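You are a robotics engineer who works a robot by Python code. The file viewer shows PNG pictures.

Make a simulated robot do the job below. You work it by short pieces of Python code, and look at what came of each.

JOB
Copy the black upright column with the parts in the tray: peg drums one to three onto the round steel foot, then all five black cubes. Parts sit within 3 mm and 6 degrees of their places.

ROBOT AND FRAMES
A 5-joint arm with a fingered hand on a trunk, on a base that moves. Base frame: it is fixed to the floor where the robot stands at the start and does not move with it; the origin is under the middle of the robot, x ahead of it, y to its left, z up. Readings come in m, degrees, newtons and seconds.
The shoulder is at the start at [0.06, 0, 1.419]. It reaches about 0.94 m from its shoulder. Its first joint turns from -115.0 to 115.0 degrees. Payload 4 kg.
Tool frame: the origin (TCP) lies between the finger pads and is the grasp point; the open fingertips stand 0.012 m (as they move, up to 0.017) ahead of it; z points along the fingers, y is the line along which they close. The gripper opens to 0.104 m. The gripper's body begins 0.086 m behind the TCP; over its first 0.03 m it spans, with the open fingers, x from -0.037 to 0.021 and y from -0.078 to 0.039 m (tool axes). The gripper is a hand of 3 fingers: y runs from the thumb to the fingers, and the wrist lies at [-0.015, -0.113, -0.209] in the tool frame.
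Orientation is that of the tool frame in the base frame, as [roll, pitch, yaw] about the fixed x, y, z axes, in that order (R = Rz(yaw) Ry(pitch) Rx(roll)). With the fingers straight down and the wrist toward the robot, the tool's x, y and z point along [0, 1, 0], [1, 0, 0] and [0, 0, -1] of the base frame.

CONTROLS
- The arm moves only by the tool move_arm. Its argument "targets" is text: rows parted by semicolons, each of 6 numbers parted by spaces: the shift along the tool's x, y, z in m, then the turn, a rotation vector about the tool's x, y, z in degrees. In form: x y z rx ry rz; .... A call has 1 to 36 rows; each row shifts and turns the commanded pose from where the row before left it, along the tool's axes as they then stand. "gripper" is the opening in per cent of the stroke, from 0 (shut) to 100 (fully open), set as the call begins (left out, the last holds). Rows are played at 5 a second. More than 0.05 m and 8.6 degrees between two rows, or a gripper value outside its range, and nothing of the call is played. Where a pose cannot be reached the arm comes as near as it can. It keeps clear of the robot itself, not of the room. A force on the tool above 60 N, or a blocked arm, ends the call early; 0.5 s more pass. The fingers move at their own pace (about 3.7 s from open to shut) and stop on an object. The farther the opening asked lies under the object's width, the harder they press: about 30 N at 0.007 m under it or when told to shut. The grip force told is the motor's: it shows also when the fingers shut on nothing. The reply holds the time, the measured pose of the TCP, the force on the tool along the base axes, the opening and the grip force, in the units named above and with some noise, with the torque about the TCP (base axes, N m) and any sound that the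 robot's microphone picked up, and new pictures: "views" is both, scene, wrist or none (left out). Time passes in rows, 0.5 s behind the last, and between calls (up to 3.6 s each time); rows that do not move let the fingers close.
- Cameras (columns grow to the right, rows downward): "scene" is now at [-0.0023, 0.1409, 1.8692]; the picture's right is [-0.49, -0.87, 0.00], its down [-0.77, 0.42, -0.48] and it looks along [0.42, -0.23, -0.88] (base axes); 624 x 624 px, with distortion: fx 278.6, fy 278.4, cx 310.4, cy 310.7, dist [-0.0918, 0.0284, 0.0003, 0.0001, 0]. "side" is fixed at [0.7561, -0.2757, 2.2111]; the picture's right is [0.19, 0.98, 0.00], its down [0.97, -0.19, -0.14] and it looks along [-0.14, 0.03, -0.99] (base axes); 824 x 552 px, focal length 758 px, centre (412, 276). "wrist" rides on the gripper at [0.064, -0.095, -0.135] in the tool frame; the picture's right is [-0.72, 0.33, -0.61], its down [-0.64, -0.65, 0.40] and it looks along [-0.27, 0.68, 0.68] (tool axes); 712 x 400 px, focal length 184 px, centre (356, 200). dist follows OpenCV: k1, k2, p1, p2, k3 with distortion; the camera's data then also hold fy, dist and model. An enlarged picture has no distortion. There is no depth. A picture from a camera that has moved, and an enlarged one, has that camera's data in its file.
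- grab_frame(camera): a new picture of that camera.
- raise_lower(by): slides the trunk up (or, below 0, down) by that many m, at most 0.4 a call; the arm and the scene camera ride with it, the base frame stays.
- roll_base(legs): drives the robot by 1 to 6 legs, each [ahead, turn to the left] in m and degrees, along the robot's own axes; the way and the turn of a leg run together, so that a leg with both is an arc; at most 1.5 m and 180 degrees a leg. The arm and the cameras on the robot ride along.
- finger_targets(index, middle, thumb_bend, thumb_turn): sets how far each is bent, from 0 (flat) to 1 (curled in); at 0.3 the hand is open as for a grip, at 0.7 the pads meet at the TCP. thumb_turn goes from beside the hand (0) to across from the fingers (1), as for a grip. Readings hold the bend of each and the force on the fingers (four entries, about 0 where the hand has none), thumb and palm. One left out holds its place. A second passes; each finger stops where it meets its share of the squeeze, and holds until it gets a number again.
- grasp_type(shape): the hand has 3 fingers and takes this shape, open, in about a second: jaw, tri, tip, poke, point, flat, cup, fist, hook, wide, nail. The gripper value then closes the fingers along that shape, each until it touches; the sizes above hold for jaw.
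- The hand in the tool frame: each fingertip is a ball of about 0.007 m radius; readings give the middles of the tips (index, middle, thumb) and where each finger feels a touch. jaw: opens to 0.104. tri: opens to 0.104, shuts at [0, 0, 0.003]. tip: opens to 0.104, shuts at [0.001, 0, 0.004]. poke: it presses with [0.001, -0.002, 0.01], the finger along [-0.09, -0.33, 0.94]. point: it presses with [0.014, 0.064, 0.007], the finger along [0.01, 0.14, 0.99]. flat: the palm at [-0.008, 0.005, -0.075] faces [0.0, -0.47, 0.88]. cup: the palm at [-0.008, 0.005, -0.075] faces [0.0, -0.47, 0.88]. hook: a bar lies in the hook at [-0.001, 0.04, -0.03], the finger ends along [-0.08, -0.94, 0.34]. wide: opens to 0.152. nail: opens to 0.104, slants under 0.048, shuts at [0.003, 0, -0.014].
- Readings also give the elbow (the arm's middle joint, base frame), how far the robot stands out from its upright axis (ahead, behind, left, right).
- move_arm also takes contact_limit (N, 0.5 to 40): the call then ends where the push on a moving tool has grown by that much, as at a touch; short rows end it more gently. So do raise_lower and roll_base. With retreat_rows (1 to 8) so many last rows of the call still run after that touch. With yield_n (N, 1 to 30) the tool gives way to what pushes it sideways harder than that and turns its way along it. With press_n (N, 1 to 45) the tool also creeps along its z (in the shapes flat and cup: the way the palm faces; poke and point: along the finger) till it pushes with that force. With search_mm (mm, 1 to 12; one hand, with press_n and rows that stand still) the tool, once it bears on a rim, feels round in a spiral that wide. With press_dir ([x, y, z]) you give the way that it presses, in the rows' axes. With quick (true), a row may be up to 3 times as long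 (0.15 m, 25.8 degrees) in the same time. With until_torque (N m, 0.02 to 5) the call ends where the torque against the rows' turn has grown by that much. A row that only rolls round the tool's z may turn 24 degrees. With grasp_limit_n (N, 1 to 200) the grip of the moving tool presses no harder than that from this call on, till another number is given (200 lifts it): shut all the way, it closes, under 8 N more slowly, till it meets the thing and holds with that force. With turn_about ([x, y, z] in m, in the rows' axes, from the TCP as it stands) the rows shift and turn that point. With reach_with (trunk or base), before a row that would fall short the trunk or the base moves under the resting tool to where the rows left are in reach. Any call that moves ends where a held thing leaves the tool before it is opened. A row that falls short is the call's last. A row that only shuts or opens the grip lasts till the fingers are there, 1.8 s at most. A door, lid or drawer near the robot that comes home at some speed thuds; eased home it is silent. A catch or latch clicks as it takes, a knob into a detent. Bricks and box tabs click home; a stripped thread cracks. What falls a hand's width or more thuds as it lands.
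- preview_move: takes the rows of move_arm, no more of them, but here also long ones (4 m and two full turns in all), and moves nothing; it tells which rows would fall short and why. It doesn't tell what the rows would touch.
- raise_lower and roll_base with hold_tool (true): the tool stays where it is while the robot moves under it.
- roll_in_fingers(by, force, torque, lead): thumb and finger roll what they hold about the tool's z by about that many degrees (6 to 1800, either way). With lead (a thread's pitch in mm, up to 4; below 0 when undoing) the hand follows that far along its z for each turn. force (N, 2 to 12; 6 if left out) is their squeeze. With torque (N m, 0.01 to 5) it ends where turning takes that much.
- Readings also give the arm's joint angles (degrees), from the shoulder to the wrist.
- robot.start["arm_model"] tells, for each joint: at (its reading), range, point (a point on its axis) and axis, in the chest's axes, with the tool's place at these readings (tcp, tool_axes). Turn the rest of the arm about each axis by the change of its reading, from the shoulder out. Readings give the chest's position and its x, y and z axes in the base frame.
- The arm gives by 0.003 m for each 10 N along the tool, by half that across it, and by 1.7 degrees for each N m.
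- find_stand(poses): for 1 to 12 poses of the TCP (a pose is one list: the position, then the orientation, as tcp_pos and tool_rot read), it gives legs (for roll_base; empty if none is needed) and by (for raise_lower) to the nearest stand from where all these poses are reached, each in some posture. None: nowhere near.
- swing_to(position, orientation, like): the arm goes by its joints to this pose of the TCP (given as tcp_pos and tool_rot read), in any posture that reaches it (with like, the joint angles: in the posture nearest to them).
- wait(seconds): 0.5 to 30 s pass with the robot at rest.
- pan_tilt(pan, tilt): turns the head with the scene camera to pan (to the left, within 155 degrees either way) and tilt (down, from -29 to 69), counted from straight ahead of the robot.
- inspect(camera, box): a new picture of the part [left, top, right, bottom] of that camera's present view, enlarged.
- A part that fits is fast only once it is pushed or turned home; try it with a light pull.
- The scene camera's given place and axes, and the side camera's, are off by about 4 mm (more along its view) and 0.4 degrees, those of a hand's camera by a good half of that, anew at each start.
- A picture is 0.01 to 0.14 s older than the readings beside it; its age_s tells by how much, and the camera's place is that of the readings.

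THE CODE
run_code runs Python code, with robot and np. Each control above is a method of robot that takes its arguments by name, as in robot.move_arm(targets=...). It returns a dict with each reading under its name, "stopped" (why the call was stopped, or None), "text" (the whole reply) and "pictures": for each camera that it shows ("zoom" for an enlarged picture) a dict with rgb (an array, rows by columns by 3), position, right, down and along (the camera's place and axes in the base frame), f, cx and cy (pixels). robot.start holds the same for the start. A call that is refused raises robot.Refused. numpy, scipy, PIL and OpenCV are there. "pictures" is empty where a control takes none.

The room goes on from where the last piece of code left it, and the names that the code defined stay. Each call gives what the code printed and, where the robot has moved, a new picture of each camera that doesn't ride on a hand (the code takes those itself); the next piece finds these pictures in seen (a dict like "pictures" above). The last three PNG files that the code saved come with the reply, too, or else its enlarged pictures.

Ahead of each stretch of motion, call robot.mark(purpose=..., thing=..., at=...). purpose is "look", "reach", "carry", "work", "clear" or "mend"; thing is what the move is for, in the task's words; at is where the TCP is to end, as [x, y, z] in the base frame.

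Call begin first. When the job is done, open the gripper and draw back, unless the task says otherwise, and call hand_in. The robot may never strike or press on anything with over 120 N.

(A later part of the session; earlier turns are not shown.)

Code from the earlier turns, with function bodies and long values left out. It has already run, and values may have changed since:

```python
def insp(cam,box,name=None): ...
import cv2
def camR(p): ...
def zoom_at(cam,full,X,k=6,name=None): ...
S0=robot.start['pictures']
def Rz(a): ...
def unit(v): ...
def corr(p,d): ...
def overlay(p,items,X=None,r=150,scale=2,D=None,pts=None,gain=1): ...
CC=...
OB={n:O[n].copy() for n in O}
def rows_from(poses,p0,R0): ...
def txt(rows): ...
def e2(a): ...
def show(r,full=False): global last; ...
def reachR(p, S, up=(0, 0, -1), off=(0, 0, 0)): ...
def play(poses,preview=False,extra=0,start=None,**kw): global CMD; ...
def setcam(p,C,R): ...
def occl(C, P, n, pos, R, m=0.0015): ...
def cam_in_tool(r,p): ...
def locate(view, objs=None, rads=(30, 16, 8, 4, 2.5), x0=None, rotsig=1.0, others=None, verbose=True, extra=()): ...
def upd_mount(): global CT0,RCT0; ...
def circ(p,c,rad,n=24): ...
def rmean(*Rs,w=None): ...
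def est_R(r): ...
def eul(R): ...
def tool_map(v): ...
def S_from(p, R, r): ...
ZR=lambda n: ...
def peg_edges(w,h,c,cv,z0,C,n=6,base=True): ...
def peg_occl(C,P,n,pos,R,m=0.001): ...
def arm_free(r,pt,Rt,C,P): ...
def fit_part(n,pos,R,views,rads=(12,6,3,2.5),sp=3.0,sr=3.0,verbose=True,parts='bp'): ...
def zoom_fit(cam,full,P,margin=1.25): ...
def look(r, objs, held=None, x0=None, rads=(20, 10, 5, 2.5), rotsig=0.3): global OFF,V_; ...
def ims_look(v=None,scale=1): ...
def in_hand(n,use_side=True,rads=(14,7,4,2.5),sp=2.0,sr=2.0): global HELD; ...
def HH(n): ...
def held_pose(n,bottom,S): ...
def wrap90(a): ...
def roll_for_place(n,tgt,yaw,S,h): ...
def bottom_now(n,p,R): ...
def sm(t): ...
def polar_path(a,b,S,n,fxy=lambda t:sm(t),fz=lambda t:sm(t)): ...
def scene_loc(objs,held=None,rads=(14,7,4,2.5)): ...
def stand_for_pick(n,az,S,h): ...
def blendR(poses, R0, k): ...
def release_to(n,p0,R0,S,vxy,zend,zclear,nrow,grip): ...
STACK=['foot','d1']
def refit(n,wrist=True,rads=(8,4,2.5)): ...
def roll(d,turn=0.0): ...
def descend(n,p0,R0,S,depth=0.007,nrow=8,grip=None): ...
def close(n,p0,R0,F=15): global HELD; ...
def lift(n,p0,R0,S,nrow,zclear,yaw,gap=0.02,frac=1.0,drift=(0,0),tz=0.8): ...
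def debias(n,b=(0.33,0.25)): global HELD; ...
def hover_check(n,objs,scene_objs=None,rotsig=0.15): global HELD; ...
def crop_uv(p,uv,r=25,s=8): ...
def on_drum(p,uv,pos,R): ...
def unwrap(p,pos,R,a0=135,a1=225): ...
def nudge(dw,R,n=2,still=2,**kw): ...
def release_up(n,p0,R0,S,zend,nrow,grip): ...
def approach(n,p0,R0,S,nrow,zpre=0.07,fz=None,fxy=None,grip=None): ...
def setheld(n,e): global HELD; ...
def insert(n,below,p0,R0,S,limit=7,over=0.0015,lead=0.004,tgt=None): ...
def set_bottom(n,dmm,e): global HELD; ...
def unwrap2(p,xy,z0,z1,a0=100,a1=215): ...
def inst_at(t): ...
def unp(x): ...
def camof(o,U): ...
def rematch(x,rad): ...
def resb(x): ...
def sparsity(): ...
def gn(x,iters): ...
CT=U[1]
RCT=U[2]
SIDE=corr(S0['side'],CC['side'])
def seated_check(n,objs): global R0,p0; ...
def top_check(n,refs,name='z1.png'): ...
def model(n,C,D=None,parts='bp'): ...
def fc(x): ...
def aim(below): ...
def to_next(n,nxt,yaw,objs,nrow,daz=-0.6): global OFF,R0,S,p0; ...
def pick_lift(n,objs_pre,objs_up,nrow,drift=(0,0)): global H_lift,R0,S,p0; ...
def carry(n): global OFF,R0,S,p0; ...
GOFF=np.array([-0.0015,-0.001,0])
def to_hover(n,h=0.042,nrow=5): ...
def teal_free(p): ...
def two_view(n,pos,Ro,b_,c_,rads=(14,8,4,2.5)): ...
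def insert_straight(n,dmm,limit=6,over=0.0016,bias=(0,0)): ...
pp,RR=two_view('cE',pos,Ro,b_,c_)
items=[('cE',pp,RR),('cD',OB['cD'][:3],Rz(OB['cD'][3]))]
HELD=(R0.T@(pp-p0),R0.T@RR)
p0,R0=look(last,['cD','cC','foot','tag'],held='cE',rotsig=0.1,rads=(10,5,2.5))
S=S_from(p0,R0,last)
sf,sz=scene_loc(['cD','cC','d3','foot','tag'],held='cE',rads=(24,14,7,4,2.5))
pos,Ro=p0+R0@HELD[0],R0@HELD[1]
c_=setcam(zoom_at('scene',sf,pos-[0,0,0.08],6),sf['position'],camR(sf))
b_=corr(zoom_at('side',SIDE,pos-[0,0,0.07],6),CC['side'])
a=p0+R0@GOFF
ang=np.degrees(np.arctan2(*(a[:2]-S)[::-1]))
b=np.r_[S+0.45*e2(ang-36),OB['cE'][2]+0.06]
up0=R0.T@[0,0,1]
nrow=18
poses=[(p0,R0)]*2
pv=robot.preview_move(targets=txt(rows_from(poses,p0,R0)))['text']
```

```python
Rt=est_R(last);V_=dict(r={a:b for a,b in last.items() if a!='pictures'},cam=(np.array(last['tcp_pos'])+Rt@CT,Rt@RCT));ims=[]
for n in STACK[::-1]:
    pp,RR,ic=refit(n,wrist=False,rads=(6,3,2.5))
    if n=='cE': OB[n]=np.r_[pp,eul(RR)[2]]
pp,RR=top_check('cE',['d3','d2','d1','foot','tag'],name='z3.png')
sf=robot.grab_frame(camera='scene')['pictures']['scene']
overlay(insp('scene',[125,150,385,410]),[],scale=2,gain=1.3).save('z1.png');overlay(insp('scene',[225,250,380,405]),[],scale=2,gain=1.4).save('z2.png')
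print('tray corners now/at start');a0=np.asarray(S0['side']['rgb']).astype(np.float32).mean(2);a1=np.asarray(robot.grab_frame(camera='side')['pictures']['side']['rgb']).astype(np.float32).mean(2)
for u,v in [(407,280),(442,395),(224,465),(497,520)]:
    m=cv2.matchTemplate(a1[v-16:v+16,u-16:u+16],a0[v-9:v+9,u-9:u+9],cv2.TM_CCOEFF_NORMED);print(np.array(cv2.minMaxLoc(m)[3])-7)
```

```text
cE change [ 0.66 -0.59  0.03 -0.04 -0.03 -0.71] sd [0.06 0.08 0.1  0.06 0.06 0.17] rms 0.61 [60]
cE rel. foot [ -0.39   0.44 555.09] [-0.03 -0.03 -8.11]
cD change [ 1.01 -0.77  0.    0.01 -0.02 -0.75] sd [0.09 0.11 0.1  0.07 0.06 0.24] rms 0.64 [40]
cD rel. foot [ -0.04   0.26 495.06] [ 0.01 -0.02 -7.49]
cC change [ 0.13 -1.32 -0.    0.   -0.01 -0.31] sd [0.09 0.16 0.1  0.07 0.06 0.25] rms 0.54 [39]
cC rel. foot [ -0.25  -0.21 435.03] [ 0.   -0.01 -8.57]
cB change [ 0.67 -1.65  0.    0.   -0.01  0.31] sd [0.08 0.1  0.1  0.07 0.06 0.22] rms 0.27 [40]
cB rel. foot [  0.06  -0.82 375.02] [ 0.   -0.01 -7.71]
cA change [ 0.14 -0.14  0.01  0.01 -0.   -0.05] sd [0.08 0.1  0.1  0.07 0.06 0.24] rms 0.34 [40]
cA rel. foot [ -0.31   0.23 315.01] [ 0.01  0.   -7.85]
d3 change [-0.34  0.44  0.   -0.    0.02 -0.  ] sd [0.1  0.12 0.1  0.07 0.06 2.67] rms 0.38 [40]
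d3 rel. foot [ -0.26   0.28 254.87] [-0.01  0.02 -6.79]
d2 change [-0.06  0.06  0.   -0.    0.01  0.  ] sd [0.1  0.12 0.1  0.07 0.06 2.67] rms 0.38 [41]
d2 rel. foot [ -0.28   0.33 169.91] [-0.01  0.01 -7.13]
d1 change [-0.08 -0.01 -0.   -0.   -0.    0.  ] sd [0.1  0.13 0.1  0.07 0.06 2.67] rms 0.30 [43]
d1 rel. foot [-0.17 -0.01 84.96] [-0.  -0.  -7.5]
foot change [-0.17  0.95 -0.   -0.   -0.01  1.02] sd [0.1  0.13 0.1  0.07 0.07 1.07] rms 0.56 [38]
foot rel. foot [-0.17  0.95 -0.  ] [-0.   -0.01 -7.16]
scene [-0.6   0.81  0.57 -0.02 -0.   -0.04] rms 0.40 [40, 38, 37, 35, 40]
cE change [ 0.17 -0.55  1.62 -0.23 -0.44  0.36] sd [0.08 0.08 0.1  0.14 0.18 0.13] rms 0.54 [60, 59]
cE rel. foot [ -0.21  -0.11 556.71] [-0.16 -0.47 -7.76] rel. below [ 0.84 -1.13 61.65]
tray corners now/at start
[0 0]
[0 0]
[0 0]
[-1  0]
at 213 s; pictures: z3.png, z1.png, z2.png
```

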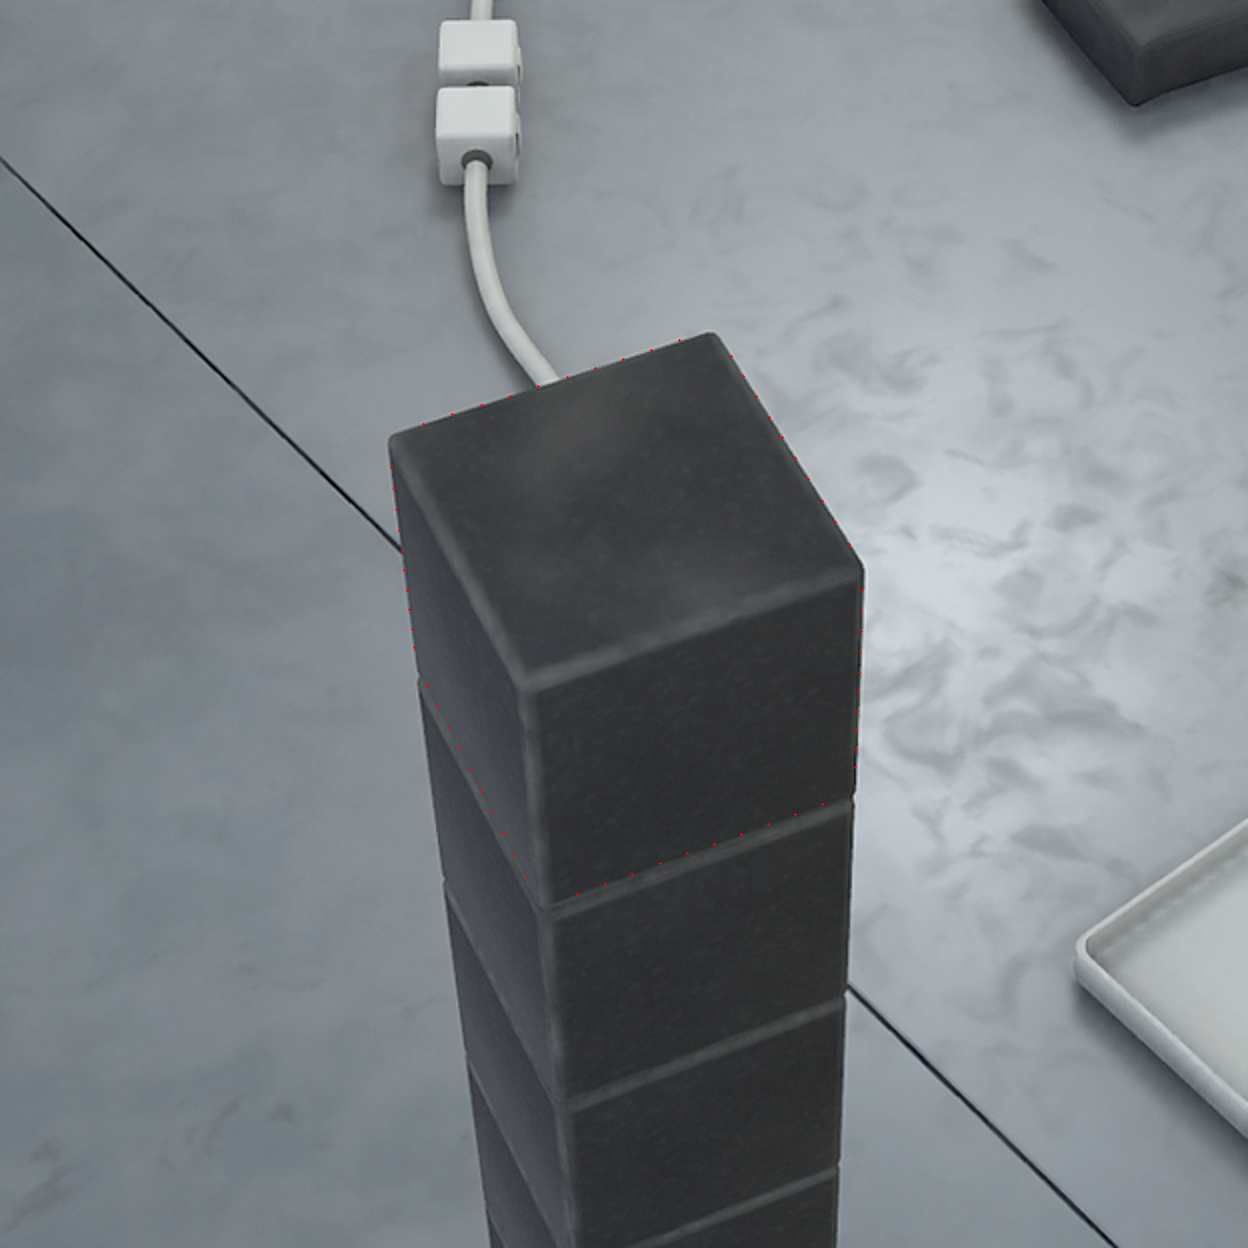

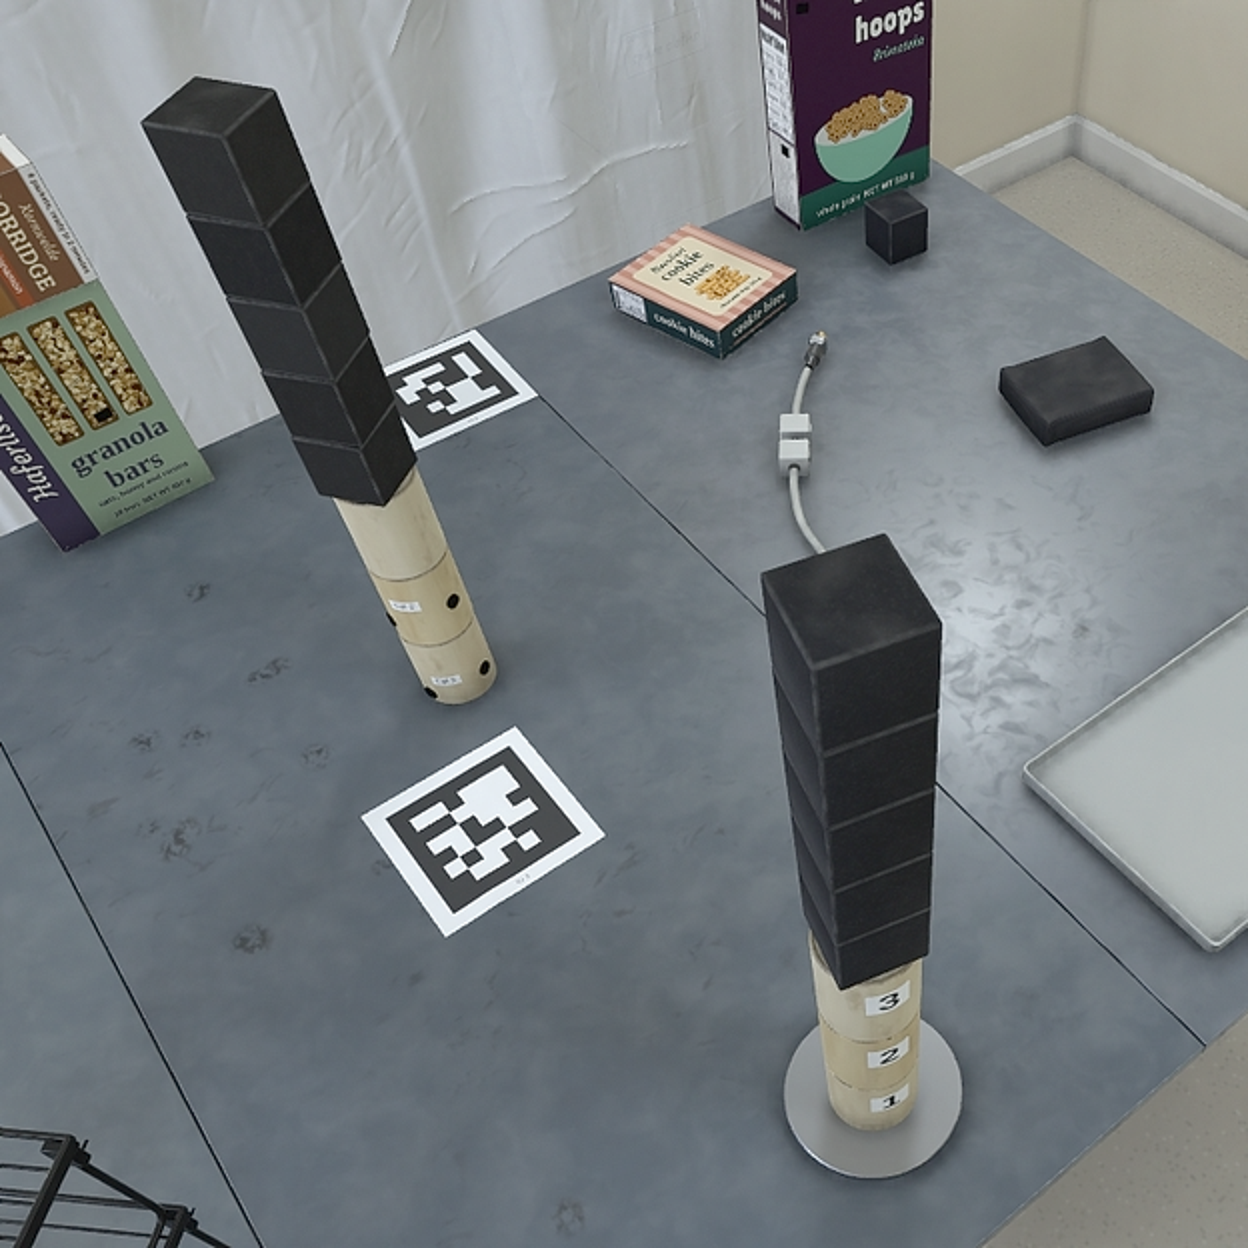

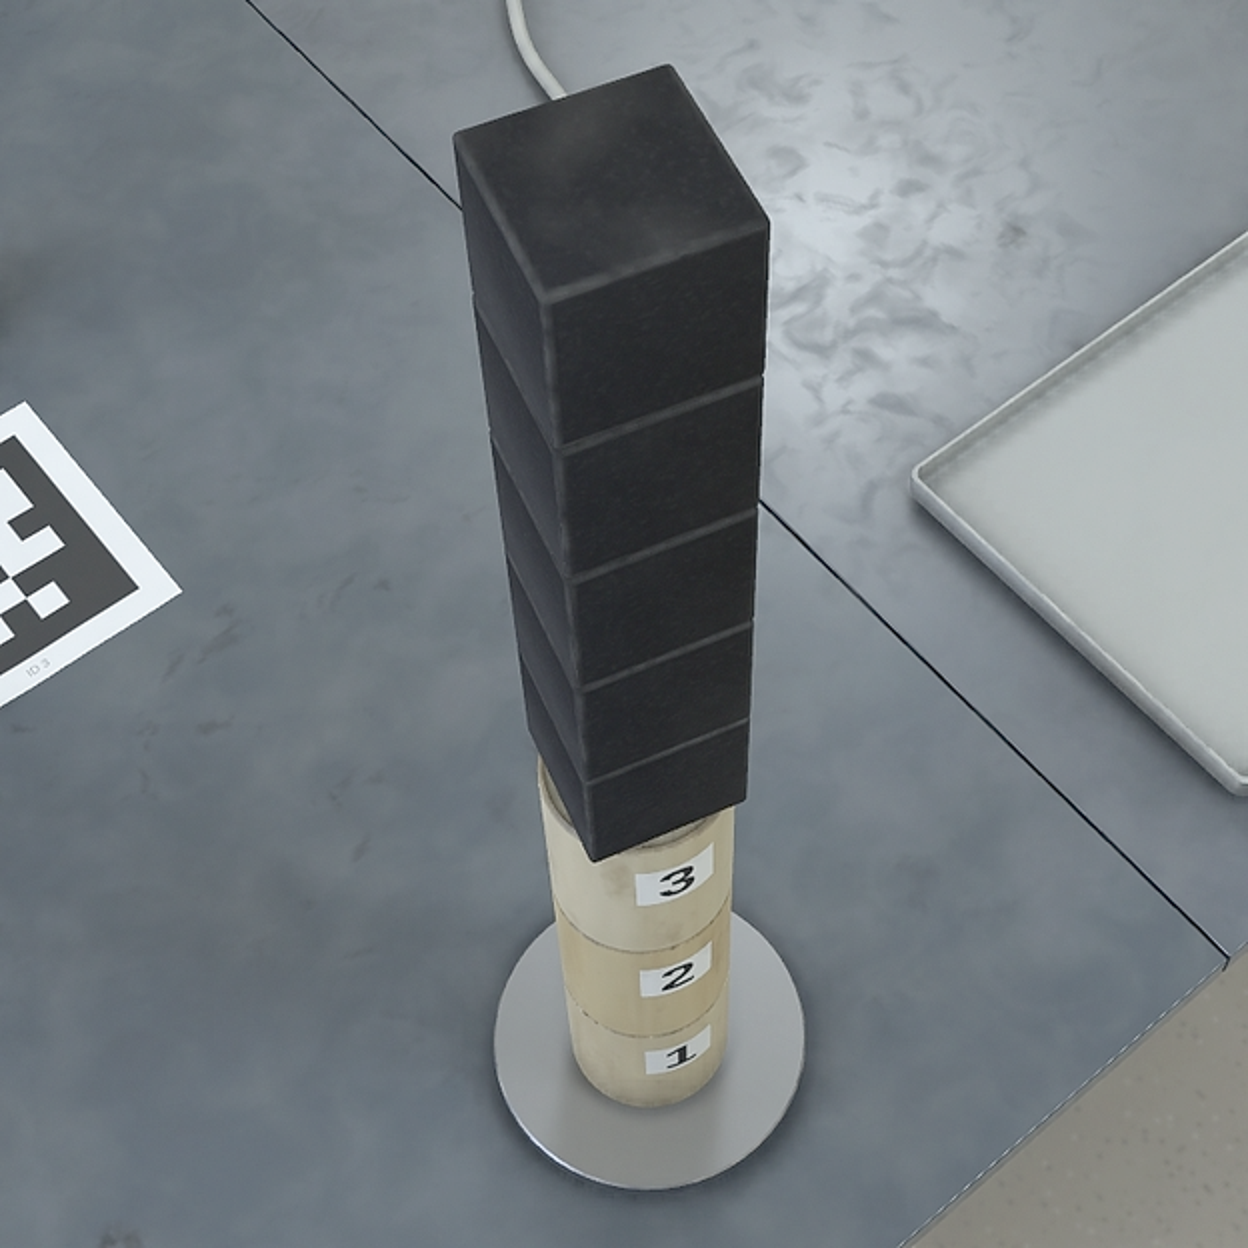

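Request:
hand_in()

```text
Handed in.
```

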